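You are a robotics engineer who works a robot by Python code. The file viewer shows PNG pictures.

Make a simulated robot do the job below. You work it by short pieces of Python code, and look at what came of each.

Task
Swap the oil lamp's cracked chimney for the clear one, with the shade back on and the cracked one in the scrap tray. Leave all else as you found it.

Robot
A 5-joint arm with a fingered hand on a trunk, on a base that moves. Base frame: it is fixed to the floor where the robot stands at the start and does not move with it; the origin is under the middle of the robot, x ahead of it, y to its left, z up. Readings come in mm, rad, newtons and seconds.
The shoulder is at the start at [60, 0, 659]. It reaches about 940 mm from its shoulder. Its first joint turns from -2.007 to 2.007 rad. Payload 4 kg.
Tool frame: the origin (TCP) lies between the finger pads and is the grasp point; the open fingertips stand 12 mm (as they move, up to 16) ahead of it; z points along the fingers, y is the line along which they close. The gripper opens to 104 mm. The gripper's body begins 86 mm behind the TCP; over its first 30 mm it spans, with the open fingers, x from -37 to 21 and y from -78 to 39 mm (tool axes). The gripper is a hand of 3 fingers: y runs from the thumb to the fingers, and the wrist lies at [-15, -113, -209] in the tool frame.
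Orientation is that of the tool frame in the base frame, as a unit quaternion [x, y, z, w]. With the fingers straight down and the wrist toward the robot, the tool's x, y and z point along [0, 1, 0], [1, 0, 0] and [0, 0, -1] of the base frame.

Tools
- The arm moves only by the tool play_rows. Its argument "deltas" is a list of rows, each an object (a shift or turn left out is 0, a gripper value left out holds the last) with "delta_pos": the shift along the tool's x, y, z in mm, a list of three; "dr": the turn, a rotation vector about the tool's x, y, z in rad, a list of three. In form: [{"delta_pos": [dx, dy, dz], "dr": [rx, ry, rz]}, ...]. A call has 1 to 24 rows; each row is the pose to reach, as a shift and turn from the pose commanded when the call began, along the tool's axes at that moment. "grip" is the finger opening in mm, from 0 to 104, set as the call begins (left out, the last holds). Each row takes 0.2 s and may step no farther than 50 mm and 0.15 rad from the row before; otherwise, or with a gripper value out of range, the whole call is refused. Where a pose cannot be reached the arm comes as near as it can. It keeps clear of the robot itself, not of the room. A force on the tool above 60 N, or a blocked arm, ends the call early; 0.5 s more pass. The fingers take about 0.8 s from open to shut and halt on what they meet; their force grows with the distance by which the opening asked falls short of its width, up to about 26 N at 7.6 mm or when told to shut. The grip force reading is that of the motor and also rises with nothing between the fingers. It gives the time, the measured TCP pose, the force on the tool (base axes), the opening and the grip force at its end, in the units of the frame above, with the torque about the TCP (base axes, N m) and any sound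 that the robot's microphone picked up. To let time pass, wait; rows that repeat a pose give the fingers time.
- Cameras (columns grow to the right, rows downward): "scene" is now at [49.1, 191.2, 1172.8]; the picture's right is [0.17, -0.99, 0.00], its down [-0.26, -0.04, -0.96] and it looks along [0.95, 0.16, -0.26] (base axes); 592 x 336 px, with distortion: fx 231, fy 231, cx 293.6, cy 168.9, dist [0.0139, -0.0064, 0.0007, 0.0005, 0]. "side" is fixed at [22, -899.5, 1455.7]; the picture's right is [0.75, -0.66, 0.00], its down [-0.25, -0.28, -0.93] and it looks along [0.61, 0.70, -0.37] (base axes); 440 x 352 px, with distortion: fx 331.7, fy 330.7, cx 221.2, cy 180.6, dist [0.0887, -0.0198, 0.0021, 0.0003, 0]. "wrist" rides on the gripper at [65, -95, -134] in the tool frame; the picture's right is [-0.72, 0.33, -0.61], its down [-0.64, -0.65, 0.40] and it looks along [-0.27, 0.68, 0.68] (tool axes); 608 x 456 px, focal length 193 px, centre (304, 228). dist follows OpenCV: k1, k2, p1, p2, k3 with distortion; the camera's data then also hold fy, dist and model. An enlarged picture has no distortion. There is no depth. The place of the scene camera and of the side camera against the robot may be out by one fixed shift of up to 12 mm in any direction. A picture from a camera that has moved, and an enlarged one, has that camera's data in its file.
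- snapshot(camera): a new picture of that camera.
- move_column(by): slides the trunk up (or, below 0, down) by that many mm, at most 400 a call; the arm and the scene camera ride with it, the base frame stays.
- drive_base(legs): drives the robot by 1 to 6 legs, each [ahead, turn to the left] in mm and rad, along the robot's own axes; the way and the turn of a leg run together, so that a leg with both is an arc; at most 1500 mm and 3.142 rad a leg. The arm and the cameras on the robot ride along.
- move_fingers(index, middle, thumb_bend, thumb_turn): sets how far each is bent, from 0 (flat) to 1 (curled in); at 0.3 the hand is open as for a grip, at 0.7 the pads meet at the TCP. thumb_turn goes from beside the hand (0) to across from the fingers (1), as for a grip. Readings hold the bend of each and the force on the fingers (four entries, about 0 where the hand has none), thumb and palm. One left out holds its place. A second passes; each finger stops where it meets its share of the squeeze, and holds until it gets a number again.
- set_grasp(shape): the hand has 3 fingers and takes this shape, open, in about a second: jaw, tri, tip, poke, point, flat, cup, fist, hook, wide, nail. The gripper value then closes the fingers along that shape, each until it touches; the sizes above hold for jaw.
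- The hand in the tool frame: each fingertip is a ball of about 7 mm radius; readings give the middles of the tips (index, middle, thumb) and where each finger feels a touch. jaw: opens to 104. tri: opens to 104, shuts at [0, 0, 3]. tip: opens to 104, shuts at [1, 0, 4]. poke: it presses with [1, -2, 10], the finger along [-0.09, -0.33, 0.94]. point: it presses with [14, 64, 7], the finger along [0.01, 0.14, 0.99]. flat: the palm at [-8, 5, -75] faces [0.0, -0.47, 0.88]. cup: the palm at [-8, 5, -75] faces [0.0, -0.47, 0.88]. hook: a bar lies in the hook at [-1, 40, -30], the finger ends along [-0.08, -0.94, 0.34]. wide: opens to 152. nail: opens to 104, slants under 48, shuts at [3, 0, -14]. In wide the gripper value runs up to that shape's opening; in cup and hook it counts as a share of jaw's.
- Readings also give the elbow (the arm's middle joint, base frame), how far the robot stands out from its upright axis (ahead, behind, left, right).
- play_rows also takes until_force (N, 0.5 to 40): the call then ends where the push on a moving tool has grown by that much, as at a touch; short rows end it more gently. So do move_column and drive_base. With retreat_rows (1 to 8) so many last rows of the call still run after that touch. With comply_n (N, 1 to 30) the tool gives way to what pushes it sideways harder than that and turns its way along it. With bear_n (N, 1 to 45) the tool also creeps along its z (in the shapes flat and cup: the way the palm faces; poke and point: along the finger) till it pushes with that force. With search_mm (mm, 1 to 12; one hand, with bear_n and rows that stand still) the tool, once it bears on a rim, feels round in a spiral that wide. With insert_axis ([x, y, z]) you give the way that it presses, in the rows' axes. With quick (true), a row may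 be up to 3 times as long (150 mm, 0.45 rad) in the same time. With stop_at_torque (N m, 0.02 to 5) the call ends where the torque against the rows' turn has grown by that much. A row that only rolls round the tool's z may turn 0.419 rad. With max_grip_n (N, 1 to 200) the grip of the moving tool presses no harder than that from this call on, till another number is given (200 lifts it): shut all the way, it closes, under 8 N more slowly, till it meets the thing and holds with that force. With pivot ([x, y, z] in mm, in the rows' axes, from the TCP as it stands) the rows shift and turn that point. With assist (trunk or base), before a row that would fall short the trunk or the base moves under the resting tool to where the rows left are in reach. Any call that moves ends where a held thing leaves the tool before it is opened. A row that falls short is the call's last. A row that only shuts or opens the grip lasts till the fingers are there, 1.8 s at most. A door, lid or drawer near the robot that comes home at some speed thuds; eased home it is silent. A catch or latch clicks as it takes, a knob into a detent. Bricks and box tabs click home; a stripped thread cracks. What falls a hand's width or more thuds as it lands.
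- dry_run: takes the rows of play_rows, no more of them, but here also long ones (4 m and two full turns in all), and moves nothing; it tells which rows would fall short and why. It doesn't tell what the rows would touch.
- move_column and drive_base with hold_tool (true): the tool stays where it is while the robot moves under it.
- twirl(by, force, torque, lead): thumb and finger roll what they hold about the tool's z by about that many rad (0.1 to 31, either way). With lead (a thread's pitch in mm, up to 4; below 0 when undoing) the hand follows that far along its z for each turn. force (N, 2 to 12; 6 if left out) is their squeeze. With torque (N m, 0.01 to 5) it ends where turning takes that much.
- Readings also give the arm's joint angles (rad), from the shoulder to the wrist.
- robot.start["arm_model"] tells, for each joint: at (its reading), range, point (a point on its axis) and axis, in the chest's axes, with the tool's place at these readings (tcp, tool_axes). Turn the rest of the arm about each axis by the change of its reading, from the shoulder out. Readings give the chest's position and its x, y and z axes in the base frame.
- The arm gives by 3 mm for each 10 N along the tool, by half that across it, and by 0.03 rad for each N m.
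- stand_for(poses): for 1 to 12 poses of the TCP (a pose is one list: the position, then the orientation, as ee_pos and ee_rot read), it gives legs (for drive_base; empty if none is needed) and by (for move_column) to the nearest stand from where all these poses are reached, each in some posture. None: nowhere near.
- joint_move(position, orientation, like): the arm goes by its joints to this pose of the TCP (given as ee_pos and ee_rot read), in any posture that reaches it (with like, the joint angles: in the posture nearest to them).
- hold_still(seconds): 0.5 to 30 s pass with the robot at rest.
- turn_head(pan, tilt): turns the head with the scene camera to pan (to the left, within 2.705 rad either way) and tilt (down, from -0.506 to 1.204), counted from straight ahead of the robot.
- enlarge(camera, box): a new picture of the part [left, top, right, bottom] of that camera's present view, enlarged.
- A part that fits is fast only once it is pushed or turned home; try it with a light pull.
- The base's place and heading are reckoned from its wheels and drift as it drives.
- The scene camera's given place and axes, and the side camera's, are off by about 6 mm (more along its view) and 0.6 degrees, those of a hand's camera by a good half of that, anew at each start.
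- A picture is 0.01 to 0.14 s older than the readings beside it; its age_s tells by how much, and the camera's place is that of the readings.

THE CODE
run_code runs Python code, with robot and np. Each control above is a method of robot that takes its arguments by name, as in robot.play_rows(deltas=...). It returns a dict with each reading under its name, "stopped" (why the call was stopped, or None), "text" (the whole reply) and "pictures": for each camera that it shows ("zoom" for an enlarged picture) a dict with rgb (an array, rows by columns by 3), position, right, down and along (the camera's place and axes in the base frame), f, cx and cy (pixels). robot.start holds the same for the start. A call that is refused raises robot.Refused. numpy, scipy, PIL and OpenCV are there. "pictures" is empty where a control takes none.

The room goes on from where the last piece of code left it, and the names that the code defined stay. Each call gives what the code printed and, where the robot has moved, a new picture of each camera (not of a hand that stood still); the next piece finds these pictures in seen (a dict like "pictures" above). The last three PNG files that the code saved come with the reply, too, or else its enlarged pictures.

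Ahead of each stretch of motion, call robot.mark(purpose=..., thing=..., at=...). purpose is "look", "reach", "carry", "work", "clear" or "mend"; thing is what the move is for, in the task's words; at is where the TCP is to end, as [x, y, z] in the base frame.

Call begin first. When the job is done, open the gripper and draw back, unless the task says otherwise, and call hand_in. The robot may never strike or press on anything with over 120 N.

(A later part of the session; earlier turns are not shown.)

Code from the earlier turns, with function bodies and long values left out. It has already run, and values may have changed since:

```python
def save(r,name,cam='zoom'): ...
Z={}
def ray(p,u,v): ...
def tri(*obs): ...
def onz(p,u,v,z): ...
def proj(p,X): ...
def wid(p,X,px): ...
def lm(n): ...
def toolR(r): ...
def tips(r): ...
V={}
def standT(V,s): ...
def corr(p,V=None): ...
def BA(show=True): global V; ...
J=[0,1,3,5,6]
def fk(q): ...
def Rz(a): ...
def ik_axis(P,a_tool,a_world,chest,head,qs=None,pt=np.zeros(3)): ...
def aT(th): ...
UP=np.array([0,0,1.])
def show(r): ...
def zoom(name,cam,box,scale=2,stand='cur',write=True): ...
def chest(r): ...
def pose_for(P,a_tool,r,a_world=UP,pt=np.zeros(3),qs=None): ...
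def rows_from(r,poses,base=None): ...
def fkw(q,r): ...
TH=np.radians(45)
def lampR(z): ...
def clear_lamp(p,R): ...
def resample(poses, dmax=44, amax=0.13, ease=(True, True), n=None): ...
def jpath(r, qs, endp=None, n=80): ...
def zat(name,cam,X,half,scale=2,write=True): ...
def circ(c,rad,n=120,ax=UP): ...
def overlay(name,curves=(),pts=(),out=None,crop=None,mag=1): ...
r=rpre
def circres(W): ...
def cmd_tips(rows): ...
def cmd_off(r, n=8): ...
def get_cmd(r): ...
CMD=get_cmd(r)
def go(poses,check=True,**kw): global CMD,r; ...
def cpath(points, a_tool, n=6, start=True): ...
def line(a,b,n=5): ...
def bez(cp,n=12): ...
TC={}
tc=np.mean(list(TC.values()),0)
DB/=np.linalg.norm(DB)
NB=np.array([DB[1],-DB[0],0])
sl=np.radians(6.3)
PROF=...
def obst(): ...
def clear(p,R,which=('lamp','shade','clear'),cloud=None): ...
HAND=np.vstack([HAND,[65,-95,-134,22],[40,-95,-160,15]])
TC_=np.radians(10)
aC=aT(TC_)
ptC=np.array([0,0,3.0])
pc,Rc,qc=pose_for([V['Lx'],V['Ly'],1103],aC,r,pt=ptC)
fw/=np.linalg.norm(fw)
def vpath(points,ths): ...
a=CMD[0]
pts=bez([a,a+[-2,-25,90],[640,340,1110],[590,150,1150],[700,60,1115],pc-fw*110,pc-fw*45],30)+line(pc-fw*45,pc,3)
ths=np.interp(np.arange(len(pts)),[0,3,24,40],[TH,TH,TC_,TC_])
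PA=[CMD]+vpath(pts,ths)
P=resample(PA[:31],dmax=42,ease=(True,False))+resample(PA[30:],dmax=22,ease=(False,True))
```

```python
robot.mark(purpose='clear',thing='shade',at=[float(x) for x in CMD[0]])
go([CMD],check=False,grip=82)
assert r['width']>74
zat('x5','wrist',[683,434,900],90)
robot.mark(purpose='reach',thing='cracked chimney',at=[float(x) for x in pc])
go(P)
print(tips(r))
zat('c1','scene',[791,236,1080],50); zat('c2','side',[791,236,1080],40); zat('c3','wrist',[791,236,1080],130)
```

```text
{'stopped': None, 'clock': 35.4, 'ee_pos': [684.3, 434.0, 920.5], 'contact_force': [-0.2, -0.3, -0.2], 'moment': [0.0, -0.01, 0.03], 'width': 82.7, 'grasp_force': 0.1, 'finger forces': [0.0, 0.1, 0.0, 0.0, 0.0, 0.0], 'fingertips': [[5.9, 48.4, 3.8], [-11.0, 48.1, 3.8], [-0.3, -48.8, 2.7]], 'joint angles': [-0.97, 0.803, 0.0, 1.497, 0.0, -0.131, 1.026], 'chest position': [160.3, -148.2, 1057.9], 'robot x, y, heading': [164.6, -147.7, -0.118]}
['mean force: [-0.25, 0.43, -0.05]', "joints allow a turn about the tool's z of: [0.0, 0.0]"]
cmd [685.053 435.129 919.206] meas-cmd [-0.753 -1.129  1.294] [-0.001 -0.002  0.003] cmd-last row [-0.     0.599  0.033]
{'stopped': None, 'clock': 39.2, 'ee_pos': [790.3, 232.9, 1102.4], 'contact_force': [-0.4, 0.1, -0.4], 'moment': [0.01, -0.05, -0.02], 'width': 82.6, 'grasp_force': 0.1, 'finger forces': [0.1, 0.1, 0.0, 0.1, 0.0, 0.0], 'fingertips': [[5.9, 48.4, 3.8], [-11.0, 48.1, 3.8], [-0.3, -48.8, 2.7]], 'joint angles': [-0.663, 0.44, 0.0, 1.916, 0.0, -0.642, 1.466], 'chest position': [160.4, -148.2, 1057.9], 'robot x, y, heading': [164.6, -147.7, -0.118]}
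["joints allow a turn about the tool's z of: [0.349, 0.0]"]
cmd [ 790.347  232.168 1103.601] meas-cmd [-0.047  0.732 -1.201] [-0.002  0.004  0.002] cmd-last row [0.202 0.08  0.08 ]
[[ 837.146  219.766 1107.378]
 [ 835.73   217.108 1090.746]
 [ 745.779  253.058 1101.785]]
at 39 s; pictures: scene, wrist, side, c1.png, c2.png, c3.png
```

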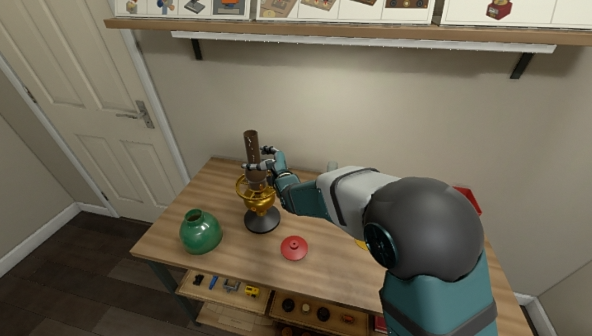

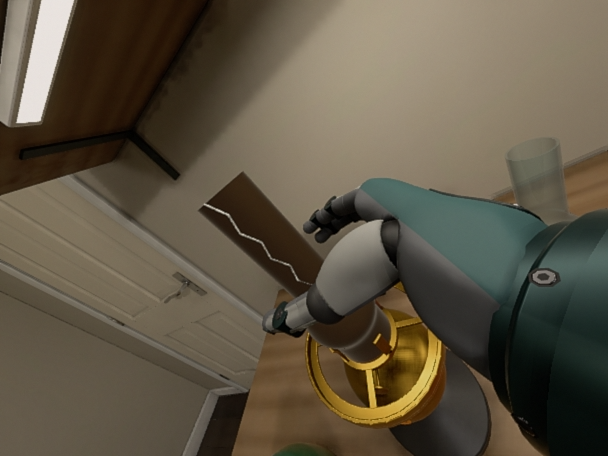

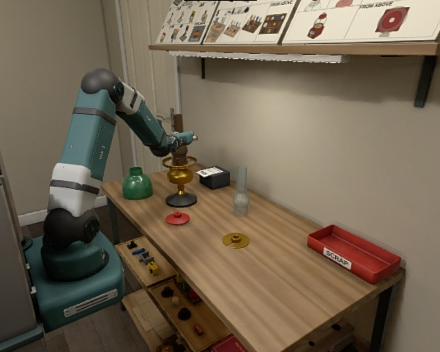

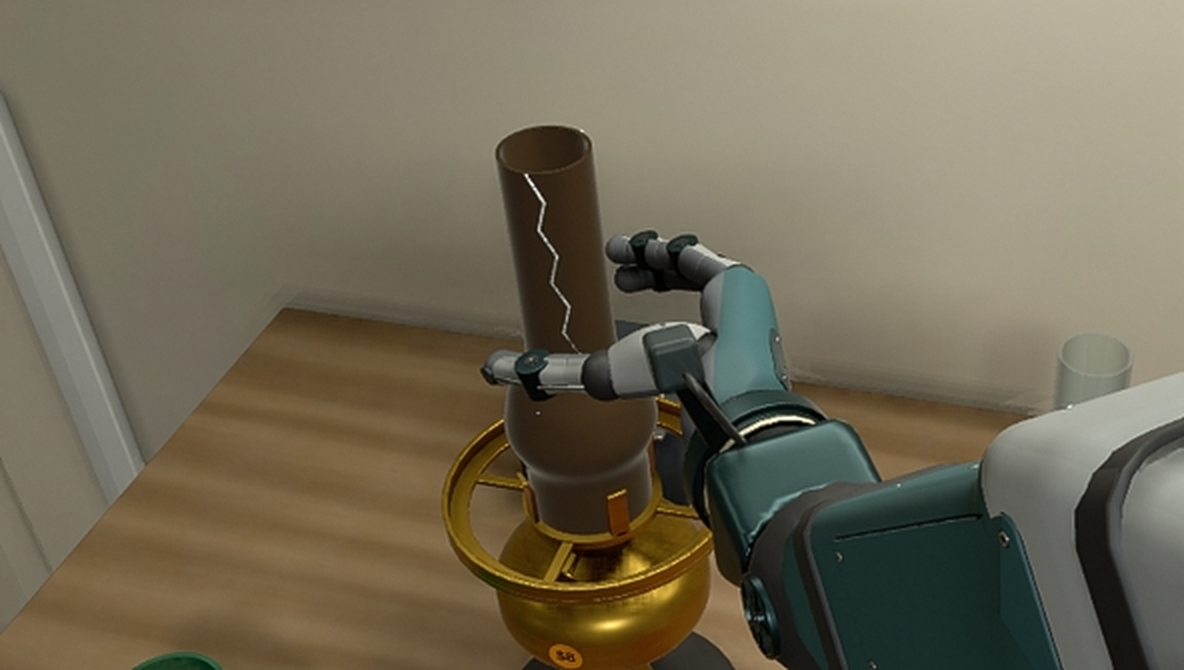

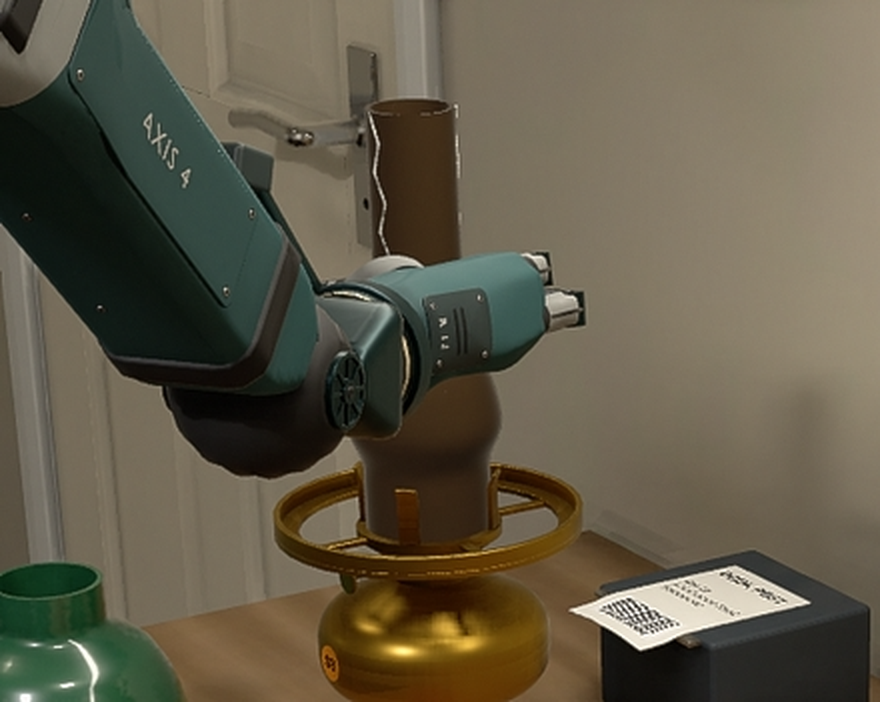

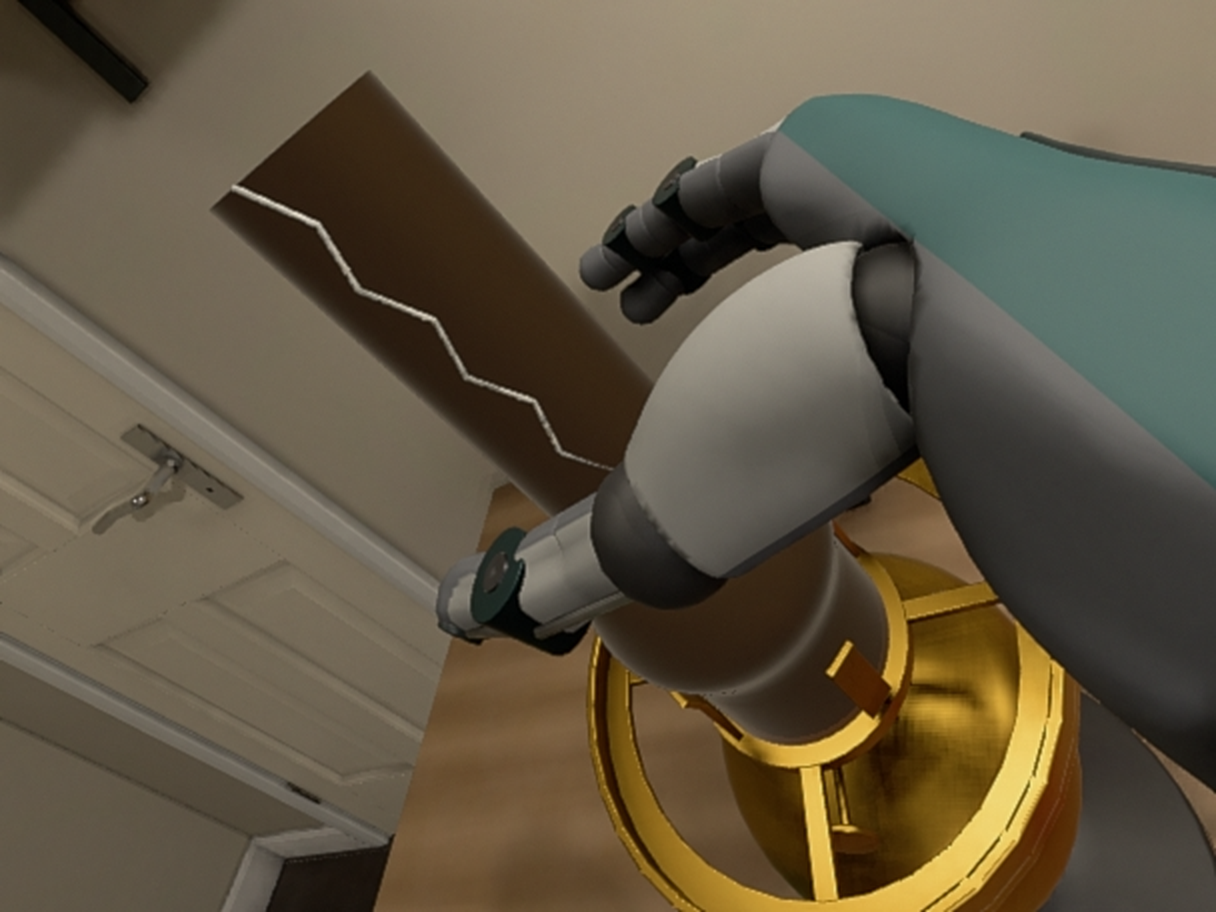

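```python
GB={'side':[160,146,200,178],'scene':[232,165,288,197],'wrist':[310,300,430,390]}
for cam,b in GB.items(): zoom('ref_'+cam,cam,b)
zoom('reftop_side','side',[158,108,198,140],write=False); zoom('reftop_scene','scene',[224,122,280,154],write=False)
robot.mark(purpose='reach',thing='cracked chimney',at=[float(x) for x in CMD[0]])
go([CMD],check=False,grip=0,max_grip_n=17); print(tips(r))
rc=r; cCMD=(CMD[0].copy(),CMD[1].copy())
```

```text
{'stopped': None, 'clock': 41.5, 'ee_pos': [790.2, 232.5, 1102.5], 'contact_force': [0.2, -0.4, 0.3], 'moment': [-0.01, -0.01, 0.0], 'width': 36.5, 'grasp_force': 16.8, 'finger forces': [6.9, 4.6, 0.1, 0.1, 11.5, 0.1], 'fingertips': [[5.6, 22.4, 3.8], [-11.3, 22.6, 4.0], [-0.4, -29.3, 2.9]], 'joint angles': [-0.663, 0.438, 0.0, 1.916, 0.0, -0.642, 1.466], 'chest position': [160.4, -148.2, 1057.9], 'robot x, y, heading': [164.6, -147.7, -0.118]}
['mean force: [0.09, -0.14, 0.03]', 'touch: [[6.1, 18.7, 4.5], [-10.6, 17.8, 3.6], [0.5, -23.6, 3.1]]', "joints allow a turn about the tool's z of: [0.349, 0.0]"]
cmd [ 790.868  231.768 1103.854] meas-cmd [-0.668  0.732 -1.354] [-0.002  0.004  0.   ] cmd-last row [ 0.521 -0.4    0.253]
[[ 812.793  228.712 1107.271]
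 [ 811.91   226.055 1090.602]
 [ 763.942  245.801 1101.681]]
at 42 s; pictures: scene, wrist, side, ref_side.png, ref_scene.png, ref_wrist.png
```

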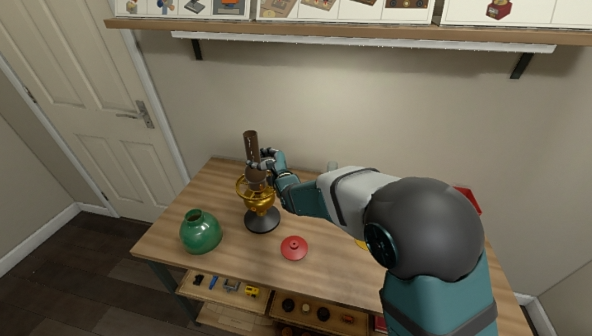

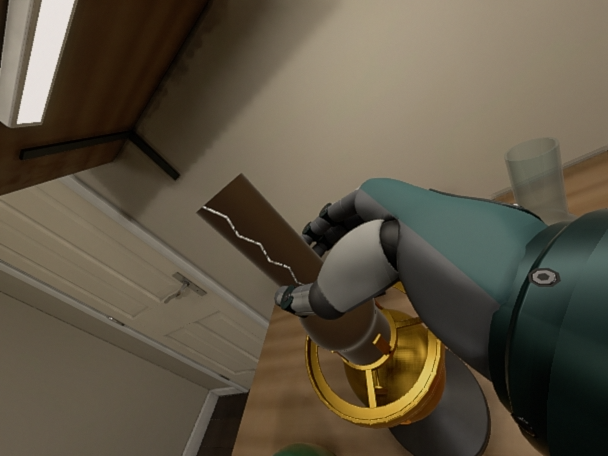

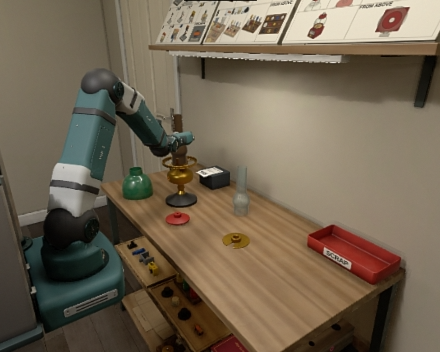

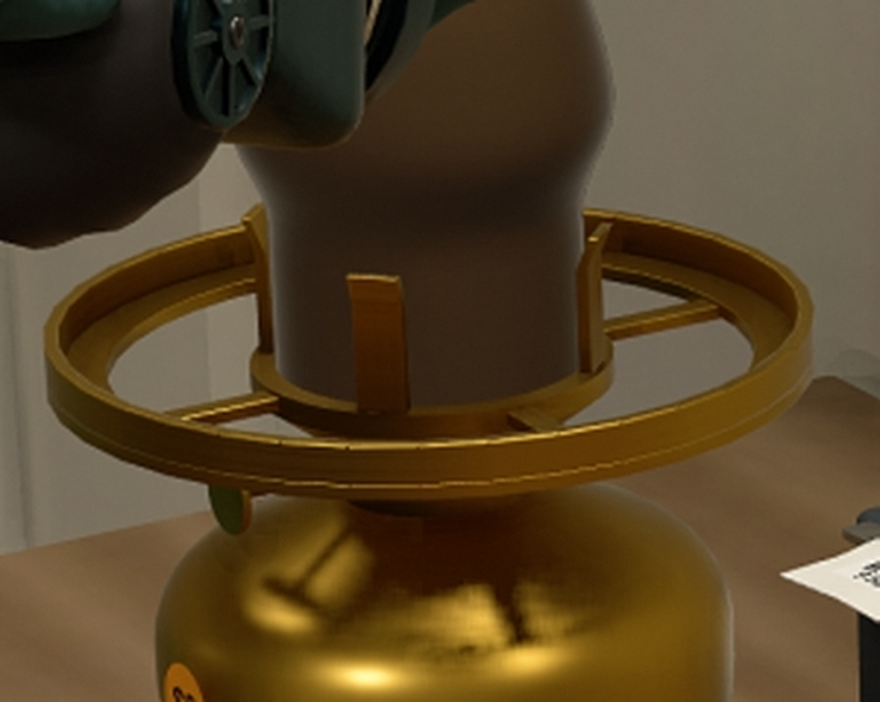

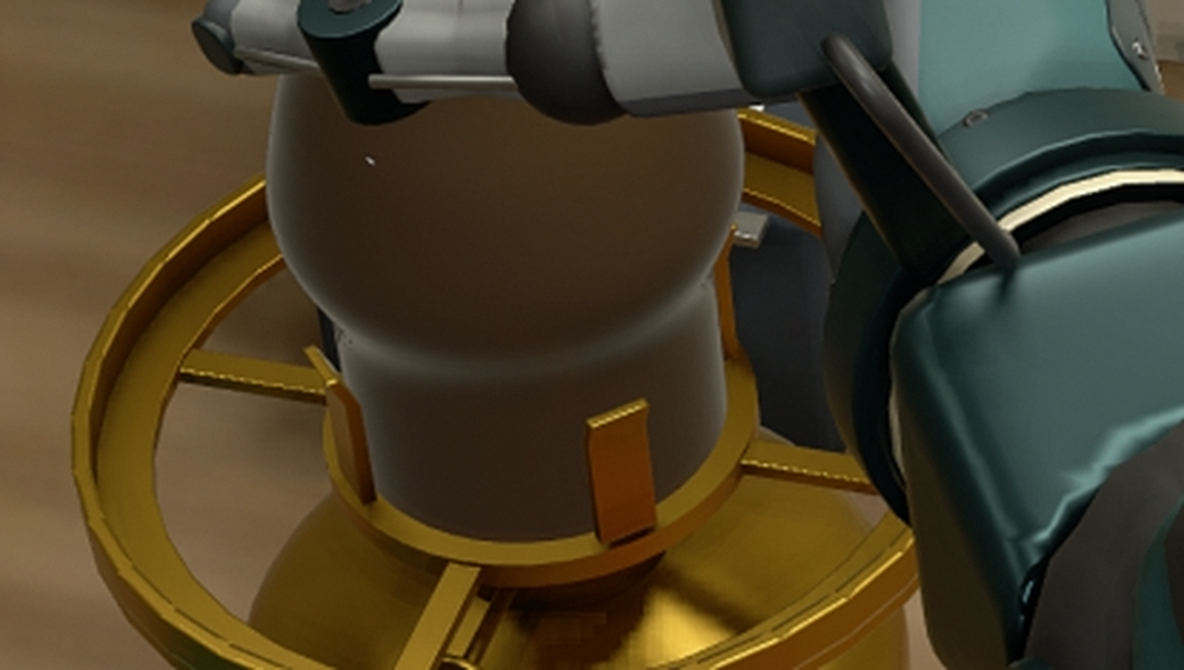

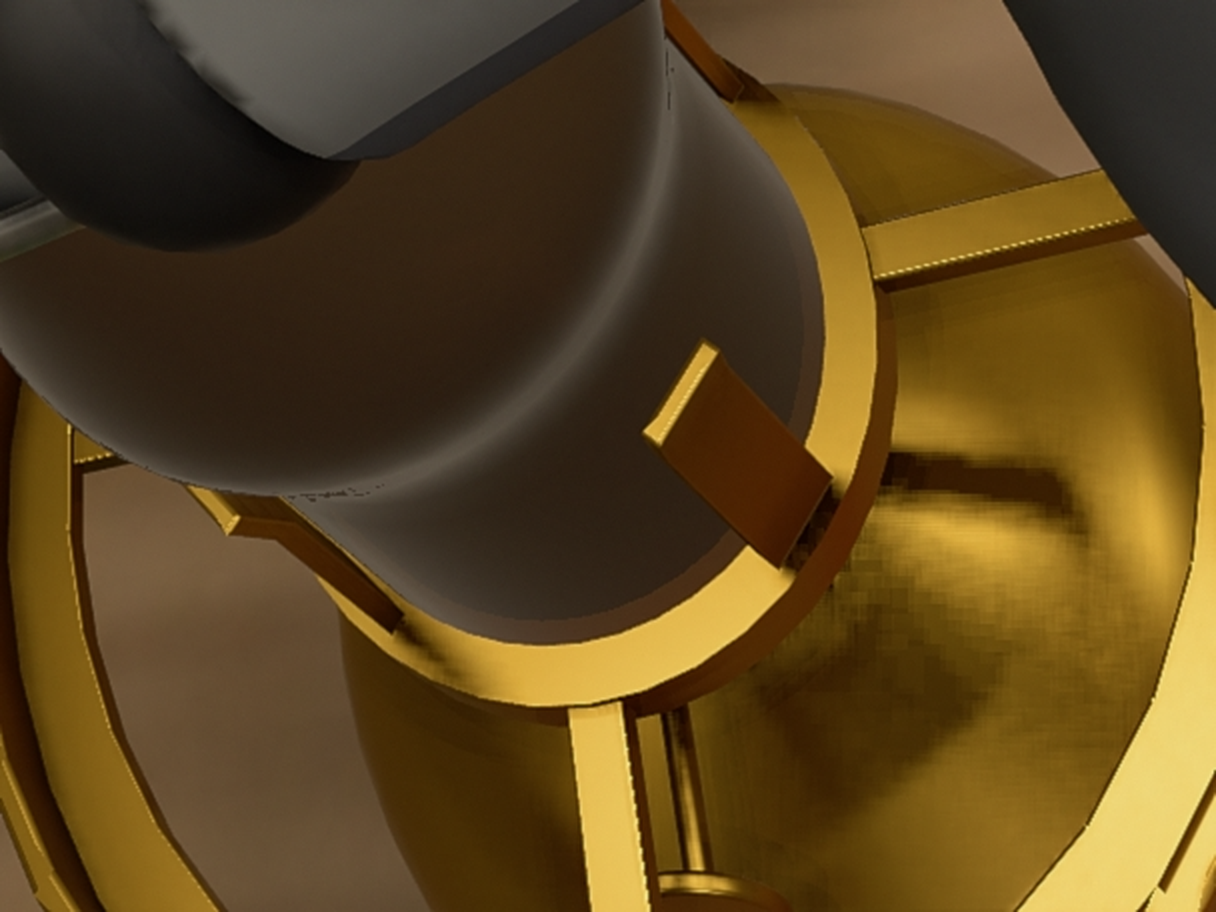

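```python
a=CMD[0].copy()
robot.mark(purpose='carry',thing='cracked chimney',at=[float(x) for x in a+[0,0,58]])
P=resample(cpath(line(a,a+[0.6,-0.2,58]),aC),dmax=5)
go(P,until_force=8)
zat('c4','scene',[791,236,1030],30); zat('c5','side',[791,236,1020],24); zat('c6','wrist',[791,236,1030],60)
```

```text
{'stopped': None, 'clock': 44.7, 'ee_pos': [789.8, 231.1, 1162.4], 'contact_force': [0.7, 0.2, -1.4], 'moment': [0.0, -0.01, 0.02], 'width': 34.6, 'grasp_force': 16.9, 'finger forces': [10.8, 6.4, 0.0, 0.0, 17.3, 0.0], 'fingertips': [[5.6, 22.4, 3.8], [-11.3, 22.6, 4.0], [0.1, -28.0, 2.9]], 'joint angles': [-0.661, 0.335, 0.0, 1.871, 0.0, -0.492, 1.466], 'chest position': [160.5, -148.2, 1057.9], 'robot x, y, heading': [164.6, -147.7, -0.118]}
['touch: [[5.6, 19.0, 3.5], [-11.2, 19.0, 4.0], [-0.9, -23.7, 3.0]]', "joints allow a turn about the tool's z of: [0.349, 0.0]"]
cmd [ 791.578  231.658 1161.69 ] meas-cmd [-1.778 -0.558  0.71 ] [-0.001  0.006  0.001] cmd-last row [ 0.11   0.09  -0.164]
at 45 s; pictures: scene, wrist, side, c4.png, c5.png, c6.png
```

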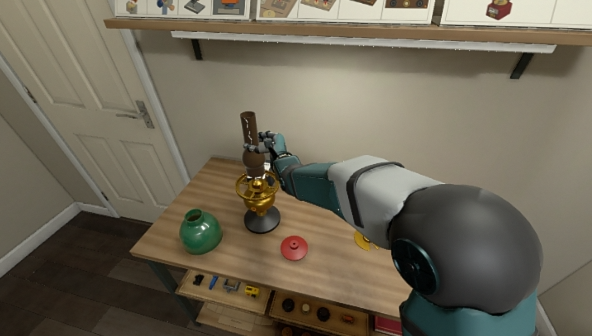

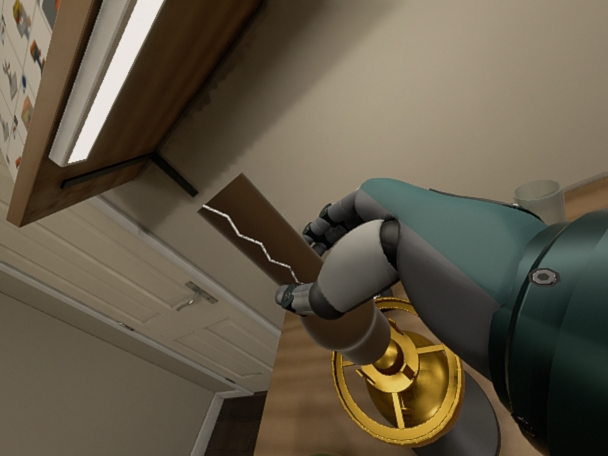

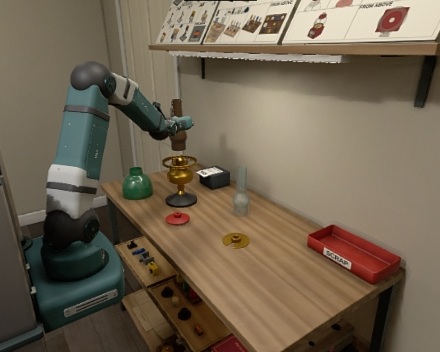

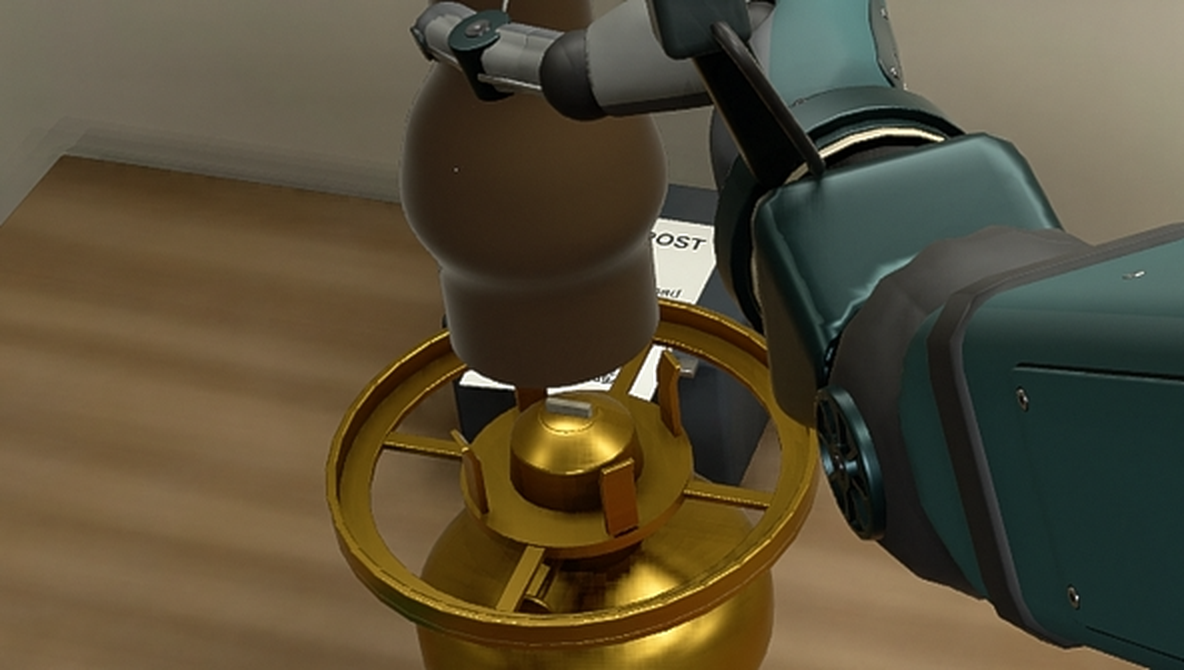

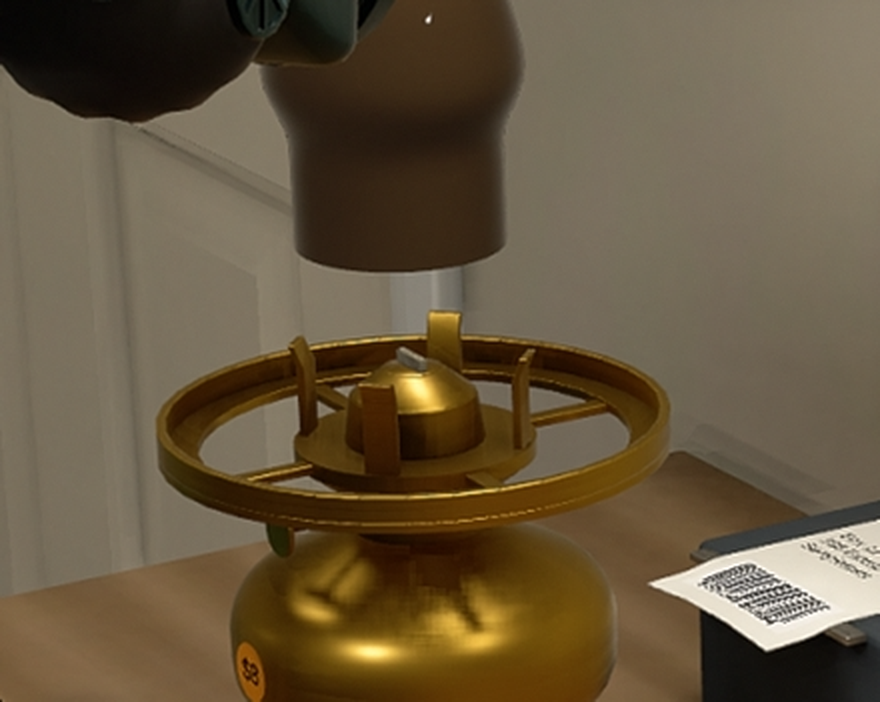

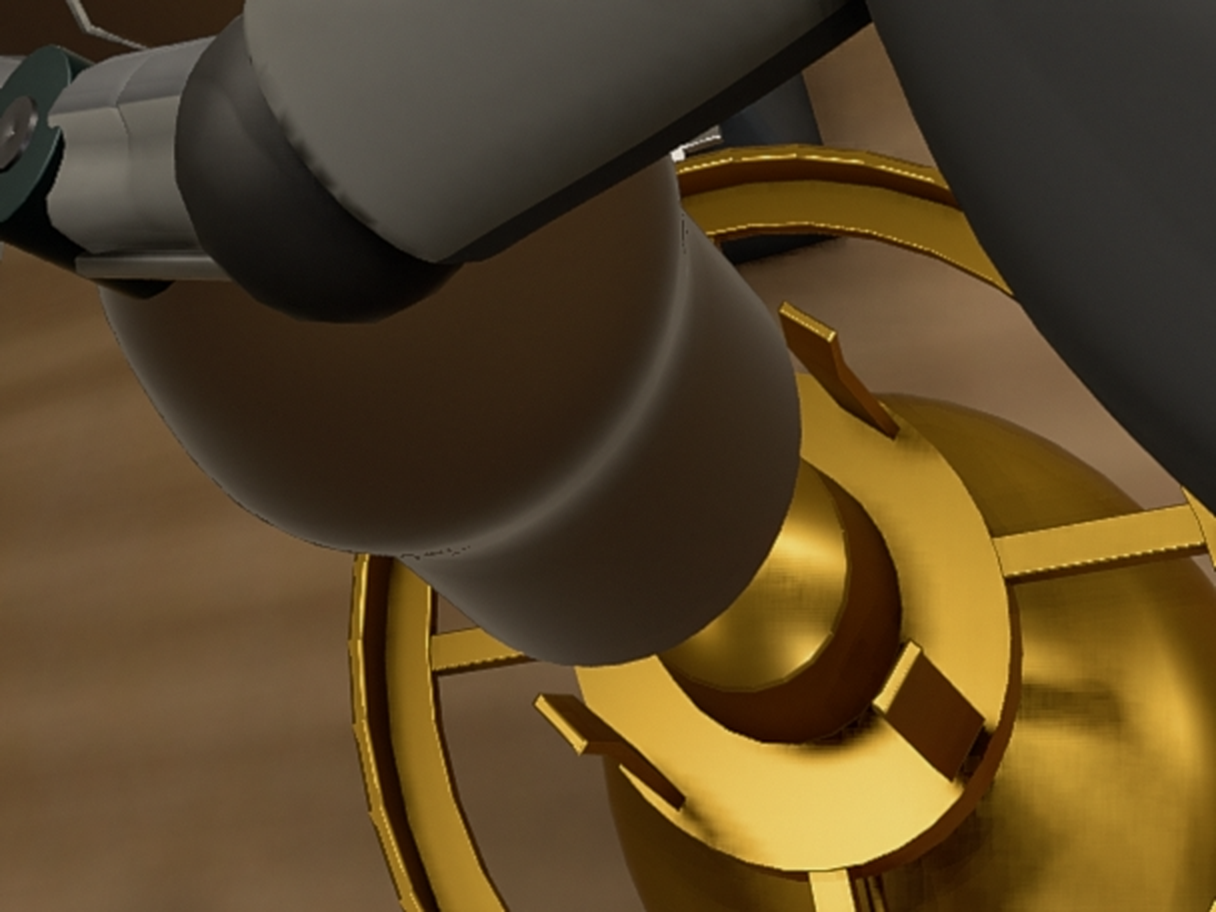

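```python
PROF['lamp']=([800,812,840,900,930,975,980,993,994,1016],[72,72,20,30,60,40,77,77,35,35])
ptH=np.array([0,-2.7,2.8])
CH=np.array([[*(ptH+aC*(h-117.5)),rad] for h,rad in [(5,33),(25,31),(52,38),(80,32),(110,21),(150,21),(185,21),(200,22)]])
d=Rz(np.radians(-1.5))@DB; aw=d*np.cos(sl)-UP*np.sin(sl)
Pt=tc+d*15; Pt[2]=803+31
qs0=np.array([.2,1.2,0,.8,0,0.3,0])
ptr,Rtr,qtr=pose_for(Pt,aC,r,aw,ptH,qs0); print(ptr,Rtr,qtr)
pt2,Rt2,qt2=pose_for(Pt+[0,0,55],aC,r,aw,ptH,qtr); print(pt2,qt2)
qt3=pose_for(Pt+[-40,10,330],aC,r,aw,ptH,qtr)[2]
qa=pose_for([800,120,1250],aC,r)[2]; qa[6]=1.2
P=resample(jpath(r,[qa,qt3,qt2]),dmax=44)
P=[(p,R) for p,R in P]
for p,R in P: print(p.round(),(R@aC).round(2),clear(p,R),clear(p,R,cloud=CH),round((p+CH[:,:3]@R.T)[:,2].min()))
print(len(P)); print(robot.dry_run(deltas=rows_from(r,P[:24],CMD))['text'])
```

```text
[ 965.145 -468.353  837.241] [[ 0.173  0.966  0.191]
 [ 0.946 -0.109 -0.307]
 [-0.276  0.234 -0.932]] [ 0.283  1.137  0.     0.994  0.     0.088 -0.353]
[ 965.145 -468.353  892.241] [ 0.283  1.045  0.     1.007  0.     0.167 -0.353]
[ 794.  219. 1170.] [-0.01  0.03  1.  ] [139, 285, 222] [8, 217, 222] 1057
[ 808.  194. 1181.] [-0.03  0.1   0.99] [149, 307, 215] [22, 254, 188] 1068
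[ 833.  159. 1188.] [-0.05  0.22  0.97] [152, 336, 205] [57, 304, 140] 1077
[ 858.  123. 1191.] [-0.06  0.33  0.94] [158, 366, 197] [92, 353, 96] 1083
[ 882.   86. 1191.] [-0.05  0.44  0.9 ] [172, 397, 192] [137, 403, 63] 1088
[ 904.   48. 1189.] [-0.04  0.54  0.84] [189, 430, 178] [181, 445, 54] 1091
[ 924.    9. 1184.] [-0.01  0.63  0.78] [208, 463, 154] [220, 487, 58] 1094
[ 941.  -31. 1179.] [0.01 0.71 0.71] [234, 496, 139] [261, 523, 80] 1096
[ 955.  -71. 1171.] [0.04 0.78 0.63] [264, 530, 130] [291, 547, 109] 1097
[ 967. -113. 1163.] [0.07 0.83 0.55] [297, 564, 129] [308, 570, 137] 1097
[ 976. -154. 1152.] [0.09 0.88 0.47] [332, 586, 140] [329, 594, 165] 1096
[ 982. -196. 1140.] [0.12 0.91 0.39] [351, 606, 162] [351, 619, 171] 1093
[ 986. -237. 1126.] [0.13 0.94 0.31] [369, 627, 191] [376, 644, 176] 1088
[ 988. -278. 1110.] [0.15 0.96 0.23] [388, 648, 223] [402, 669, 188] 1080
[ 988. -317. 1091.] [0.16 0.98 0.15] [408, 668, 232] [429, 694, 207] 1070
[ 986. -355. 1069.] [0.16 0.98 0.09] [428, 688, 241] [456, 717, 230] 1056
[ 982. -391. 1043.] [0.16 0.99 0.02] [448, 706, 253] [484, 738, 256] 1037
[ 978. -422. 1013.] [ 0.15  0.99 -0.03] [467, 721, 267] [509, 757, 282] 1007
[ 973. -447.  978.] [ 0.15  0.99 -0.07] [482, 731, 279] [532, 772, 306] 969
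[ 969. -464.  938.] [ 0.14  0.99 -0.1 ] [492, 734, 289] [549, 780, 312] 926
[ 966. -468.  908.] [ 0.14  0.98 -0.11] [495, 730, 292] [556, 781, 311] 895
[ 965. -468.  892.] [ 0.14  0.98 -0.11] [495, 727, 293] [558, 780, 310] 880
22
every row is in reach
fingertips at the last pose, as now bent (base frame): [[989.0, -466.0, 892.0], [986.0, -482.0, 897.0], [938.0, -466.0, 883.0]]
at 45 s; pictures: scene, wrist, side
```

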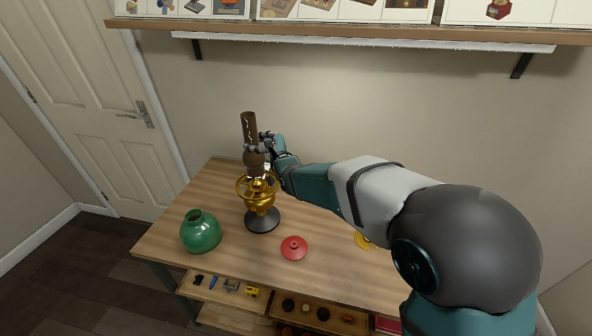

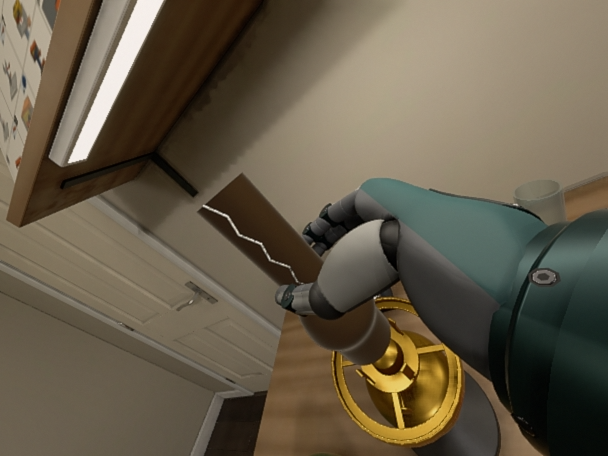

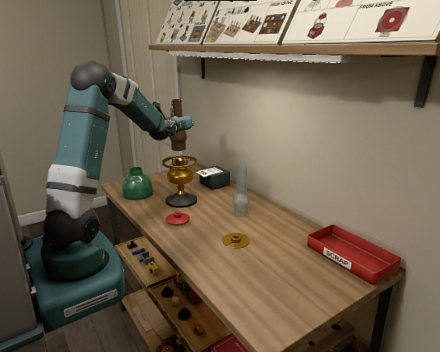

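```python
BLw=np.array([V['BLx'],V['BLy'],0]); print(BLw)
def wall(p,R):
    H=np.vstack([HAND,CH]); X=p+H[:,:3]@R.T
    dw=((BLw-X)@NB-H[:,3]).min()
    s=(np.array([V['shx'],V['shy'],0])-X)@NB; dsf=(np.hypot(np.maximum(s,0),np.maximum(1410-X[:,2],0))-H[:,3]).min()
    return int(dw),int(dsf)
qt3=pose_for(Pt+[-130,30,260],aC,r,Rz(0)@aw,ptH,qtr)[2]
qa=pose_for([770,130,1250],aC,r)[2]; qa[6]=1.2
P=resample(jpath(r,[qa,qt3,qt2]),dmax=42)
for p,R in P: print(p.round(),clear(p,R),clear(p,R,cloud=CH),wall(p,R))
assert len(P)<=24 and min(wall(*x)[0] for x in P[:-4])>25 and min(clear(*x,cloud=CH)[2] for x in P)>35 and min(wall(*x)[1] for x in P)>50
robot.mark(purpose='carry',thing='cracked chimney',at=[float(x) for x in ptr])
go(P)
zat('k1','scene',tc+[0,0,20],40); zat('k2','side',tc+[0,0,20],55); zat('k3','wrist',tc+[0,0,20],170)
```

```text
[1166.685  601.008    0.   ]
[ 791.  219. 1171.] [138, 285, 224] [8, 215, 224] (264, 165)
[ 798.  193. 1180.] [148, 305, 216] [20, 251, 191] (253, 154)
[ 815.  156. 1183.] [148, 330, 204] [52, 297, 143] (234, 144)
[ 832.  118. 1181.] [150, 356, 190] [83, 344, 97] (212, 141)
[ 850.   81. 1177.] [159, 383, 176] [124, 388, 60] (192, 143)
[ 865.   43. 1170.] [171, 412, 165] [163, 426, 41] (173, 152)
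[ 880.    4. 1162.] [187, 440, 145] [199, 465, 43] (155, 155)
[ 892.  -34. 1153.] [210, 470, 124] [235, 490, 65] (138, 159)
[ 903.  -73. 1144.] [239, 501, 112] [253, 511, 86] (124, 153)
[ 912. -112. 1133.] [271, 534, 110] [269, 532, 111] (110, 148)
[ 920. -152. 1122.] [305, 558, 122] [288, 554, 129] (98, 142)
[ 926. -191. 1110.] [327, 577, 145] [311, 578, 129] (87, 137)
[ 930. -230. 1096.] [344, 597, 174] [337, 604, 135] (78, 135)
[ 934. -269. 1081.] [363, 617, 208] [365, 630, 151] (69, 136)
[ 936. -307. 1065.] [384, 639, 222] [395, 656, 174] (62, 141)
[ 938. -344. 1046.] [406, 661, 232] [426, 682, 202] (56, 150)
[ 940. -379. 1024.] [429, 682, 245] [457, 708, 234] (49, 164)
[ 942. -412.  999.] [451, 701, 261] [488, 732, 266] (42, 183)
[ 946. -440.  969.] [471, 716, 275] [517, 754, 293] (34, 209)
[ 953. -460.  933.] [487, 726, 287] [541, 771, 306] (25, 243)
[ 961. -467.  906.] [493, 728, 292] [554, 778, 309] (17, 270)
[ 965. -468.  892.] [495, 727, 293] [558, 780, 310] (12, 285)
{'stopped': None, 'clock': 49.5, 'ee_pos': [965.1, -467.1, 892.6], 'contact_force': [-0.9, -0.1, -1.7], 'moment': [0.07, -0.01, 0.01], 'width': 34.0, 'grasp_force': 16.8, 'finger forces': [10.1, 6.4, 0.0, 0.0, 16.6, 0.1], 'fingertips': [[5.9, 21.9, 3.8], [-12.0, 22.5, 4.6], [-0.1, -29.0, 3.0]], 'joint angles': [0.281, 1.038, 0.0, 1.016, 0.0, 0.166, -0.353], 'chest position': [160.4, -148.4, 1057.9], 'robot x, y, heading': [164.6, -147.7, -0.118]}
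['touch: [[5.9, 18.2, 3.3], [-12.0, 18.4, 4.6], [0.1, -23.7, 3.1]]', "joints allow a turn about the tool's z of: [0.0, 0.0]"]
cmd [ 964.746 -468.13   892.094] meas-cmd [0.354 1.03  0.506] [-0.001  0.    -0.001] cmd-last row [-0.398  0.223 -0.147]
at 49 s; pictures: scene, wrist, side, k1.png, k2.png, k3.png
```

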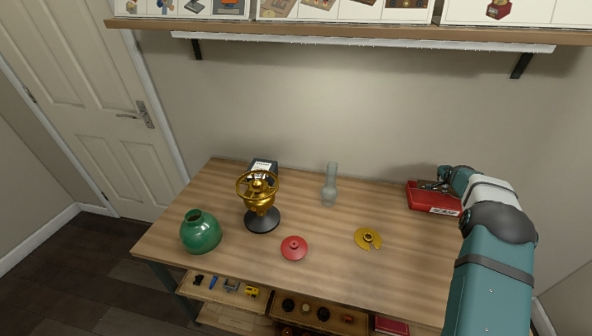

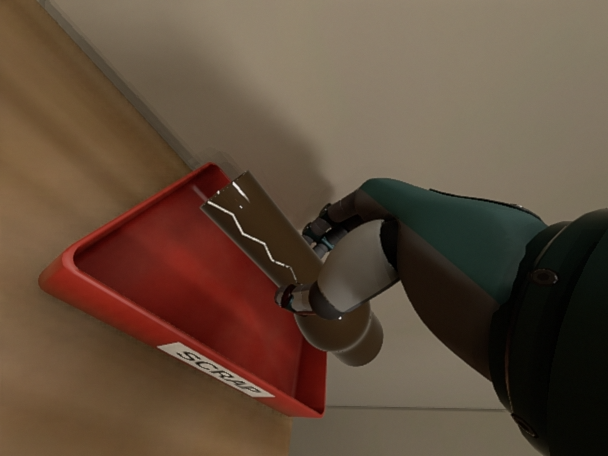

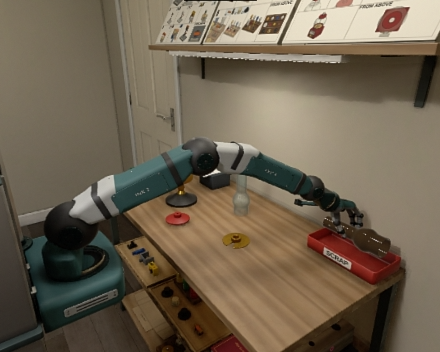

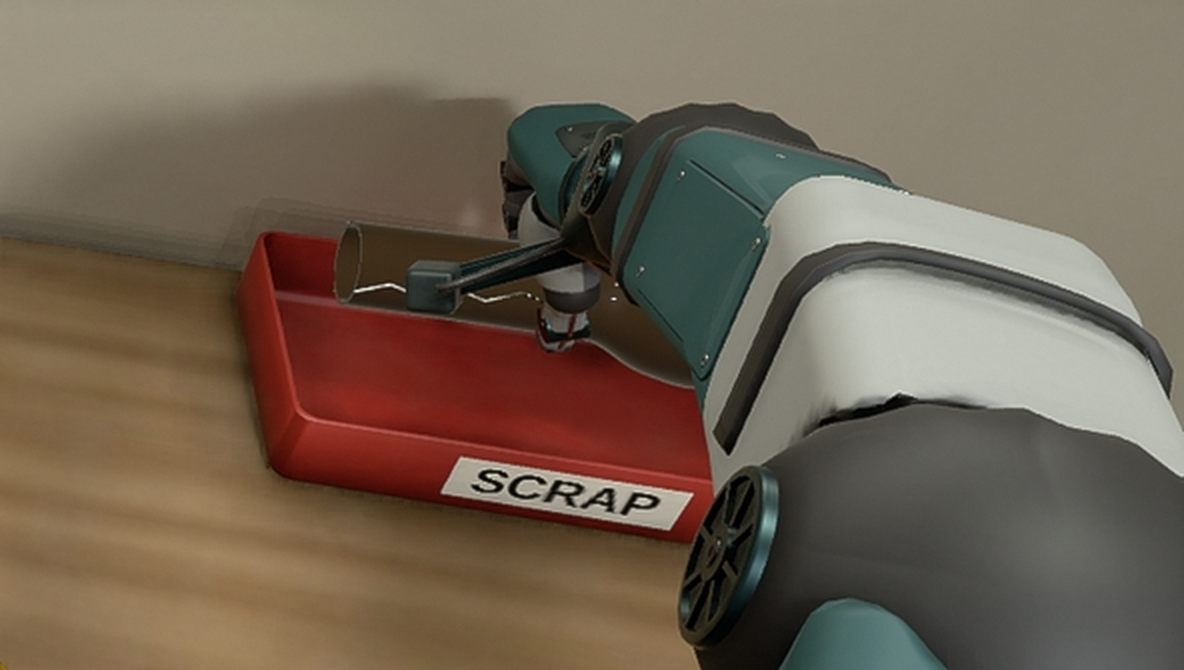

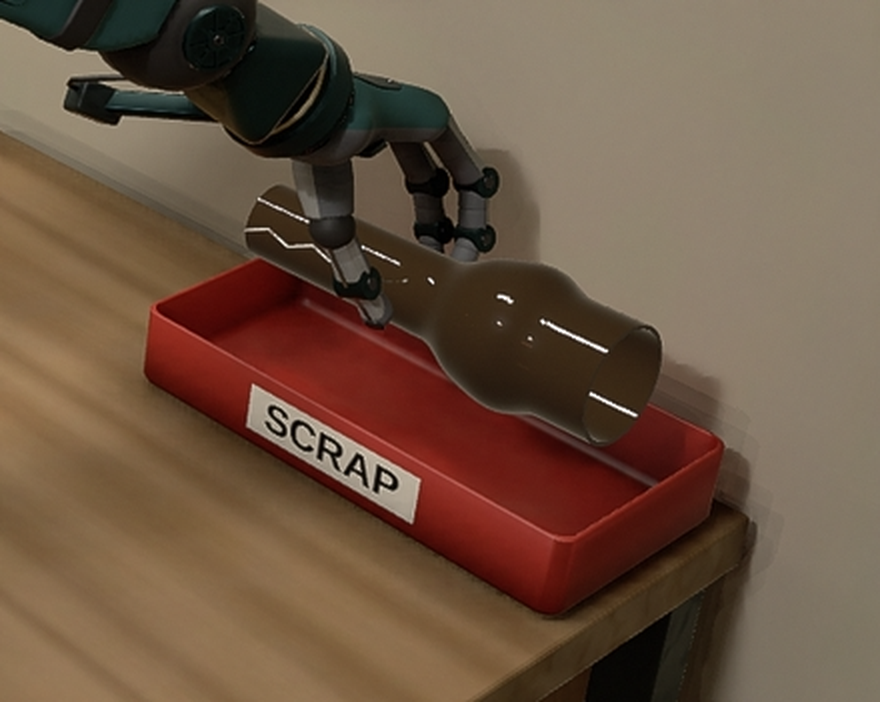

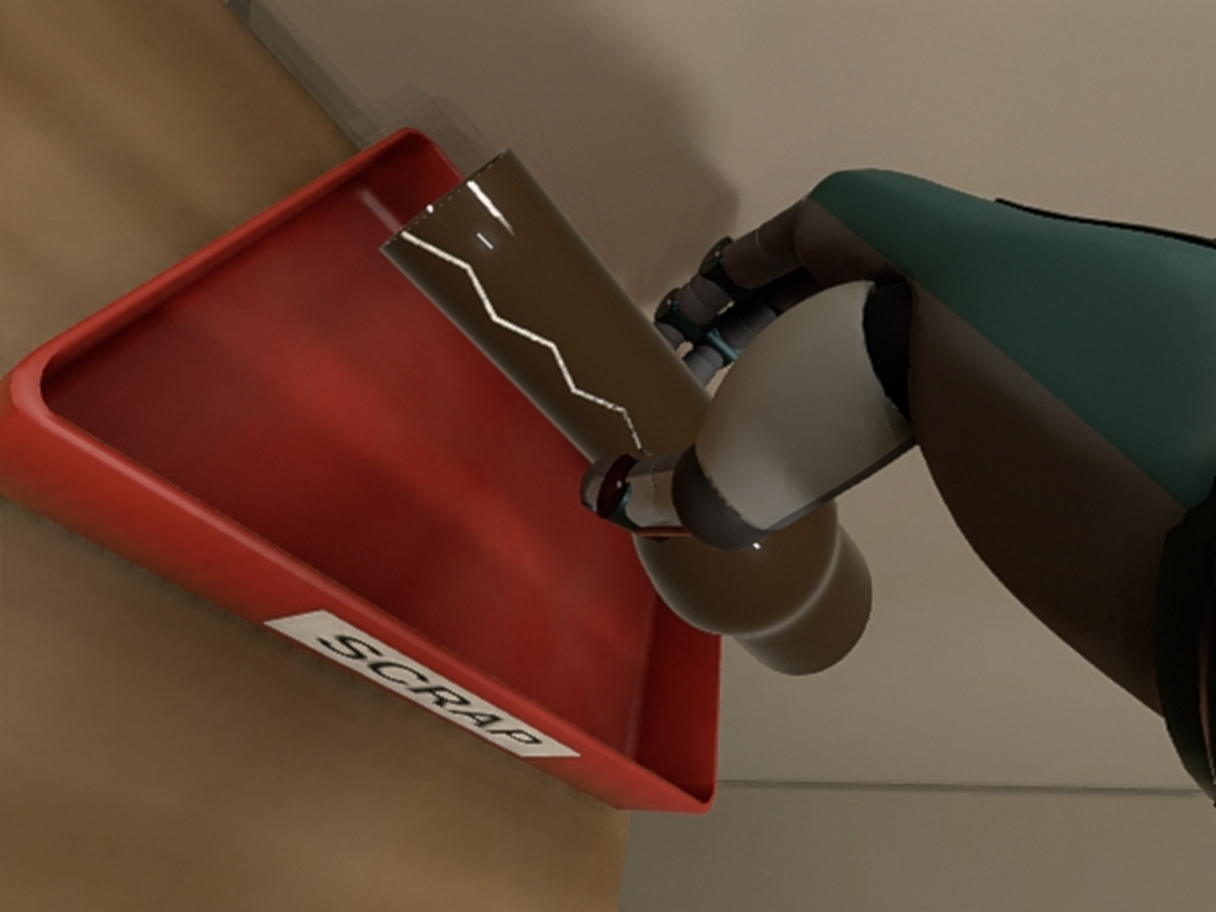

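```python
def cyl_curves(p,R,pt=ptH,a=None,h0=117.5):
    a=R@(aC if a is None else a); c=p+R@pt
    return [circ(c+a*(h-h0),rad,ax=a) for h,rad in [(0,30.5),(52,37.5),(205,21)]]
overlay('k2',cyl_curves(np.array(r['ee_pos']),toolR(r))+[np.vstack([line(TC[a],TC[b],30) for a,b in [('BL','FL'),('FL','FR'),('FR','BR'),('BR','BL')]])])
a=CMD[0].copy(); Rk=CMD[1]
P=resample([CMD,(a+[-1,0,-36],Rk)],dmax=14,ease=(True,True))
go(P)
a=CMD[0].copy()
P=resample([CMD,(a+[0,0,-28],Rk)],dmax=2.8,ease=(False,False))
go(P,until_force=1.8)
zat('k4','side',tc+[0,0,0],50); zat('k5','wrist',tc+[0,0,0],170)
```

```text
{'stopped': None, 'clock': 50.8, 'ee_pos': [963.8, -468.0, 855.6], 'contact_force': [1.2, -0.1, -0.7], 'moment': [0.08, -0.02, 0.0], 'width': 34.0, 'grasp_force': 16.5, 'finger forces': [10.1, 6.3, 0.1, 0.0, 16.6, 0.0], 'fingertips': [[5.9, 21.9, 3.8], [-12.0, 22.5, 4.6], [-0.1, -29.0, 3.0]], 'joint angles': [0.281, 1.091, 0.0, 1.023, 0.0, 0.106, -0.353], 'chest position': [160.5, -148.5, 1057.9], 'robot x, y, heading': [164.6, -147.7, -0.118]}
['touch: [[5.9, 17.6, 4.5], [-12.3, 17.9, 4.2], [0.3, -24.0, 2.5]]', "joints allow a turn about the tool's z of: [0.0, 0.0]"]
cmd [ 963.746 -468.13   856.095] meas-cmd [ 0.054  0.13  -0.495] [0.    0.002 0.001] cmd-last row [-0.    -0.     0.001]
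{'stopped': "stopped in row 9: the force on the tool changed by as much as was asked; the commanded pose now lies on the row's line, as far along as the tool got", 'clock': 53.1, 'ee_pos': [962.5, -467.9, 838.1], 'contact_force': [-0.2, 0.4, -0.9], 'moment': [-0.02, 0.0, 0.02], 'width': 33.2, 'grasp_force': 16.7, 'finger forces': [9.5, 7.5, 0.1, 0.0, 17.1, 0.0], 'fingertips': [[5.9, 21.9, 3.8], [-10.0, 22.6, 3.8], [-0.5, -29.3, 1.9]], 'joint angles': [0.283, 1.127, 0.0, 1.007, 0.0, 0.086, -0.354], 'chest position': [160.4, -148.4, 1057.9], 'robot x, y, heading': [164.6, -147.7, -0.118]}
['touch: [[5.6, 18.3, 4.0], [-11.1, 17.8, 4.3], [-1.7, -23.7, 3.2]]', "joints allow a turn about the tool's z of: [0.0, 0.0]", "stopped in row 9: the force on the tool changed by as much as was asked; the commanded pose now lies on the row's line, as far along as the tool got"]
cmd [ 963.881 -468.795  837.416] meas-cmd [-1.381  0.895  0.684] [-0.001  0.    -0.002] cmd-last row [ 0.135 -0.665  9.321]
at 53 s; pictures: scene, wrist, side, k2_o.png, k4.png, k5.png
```

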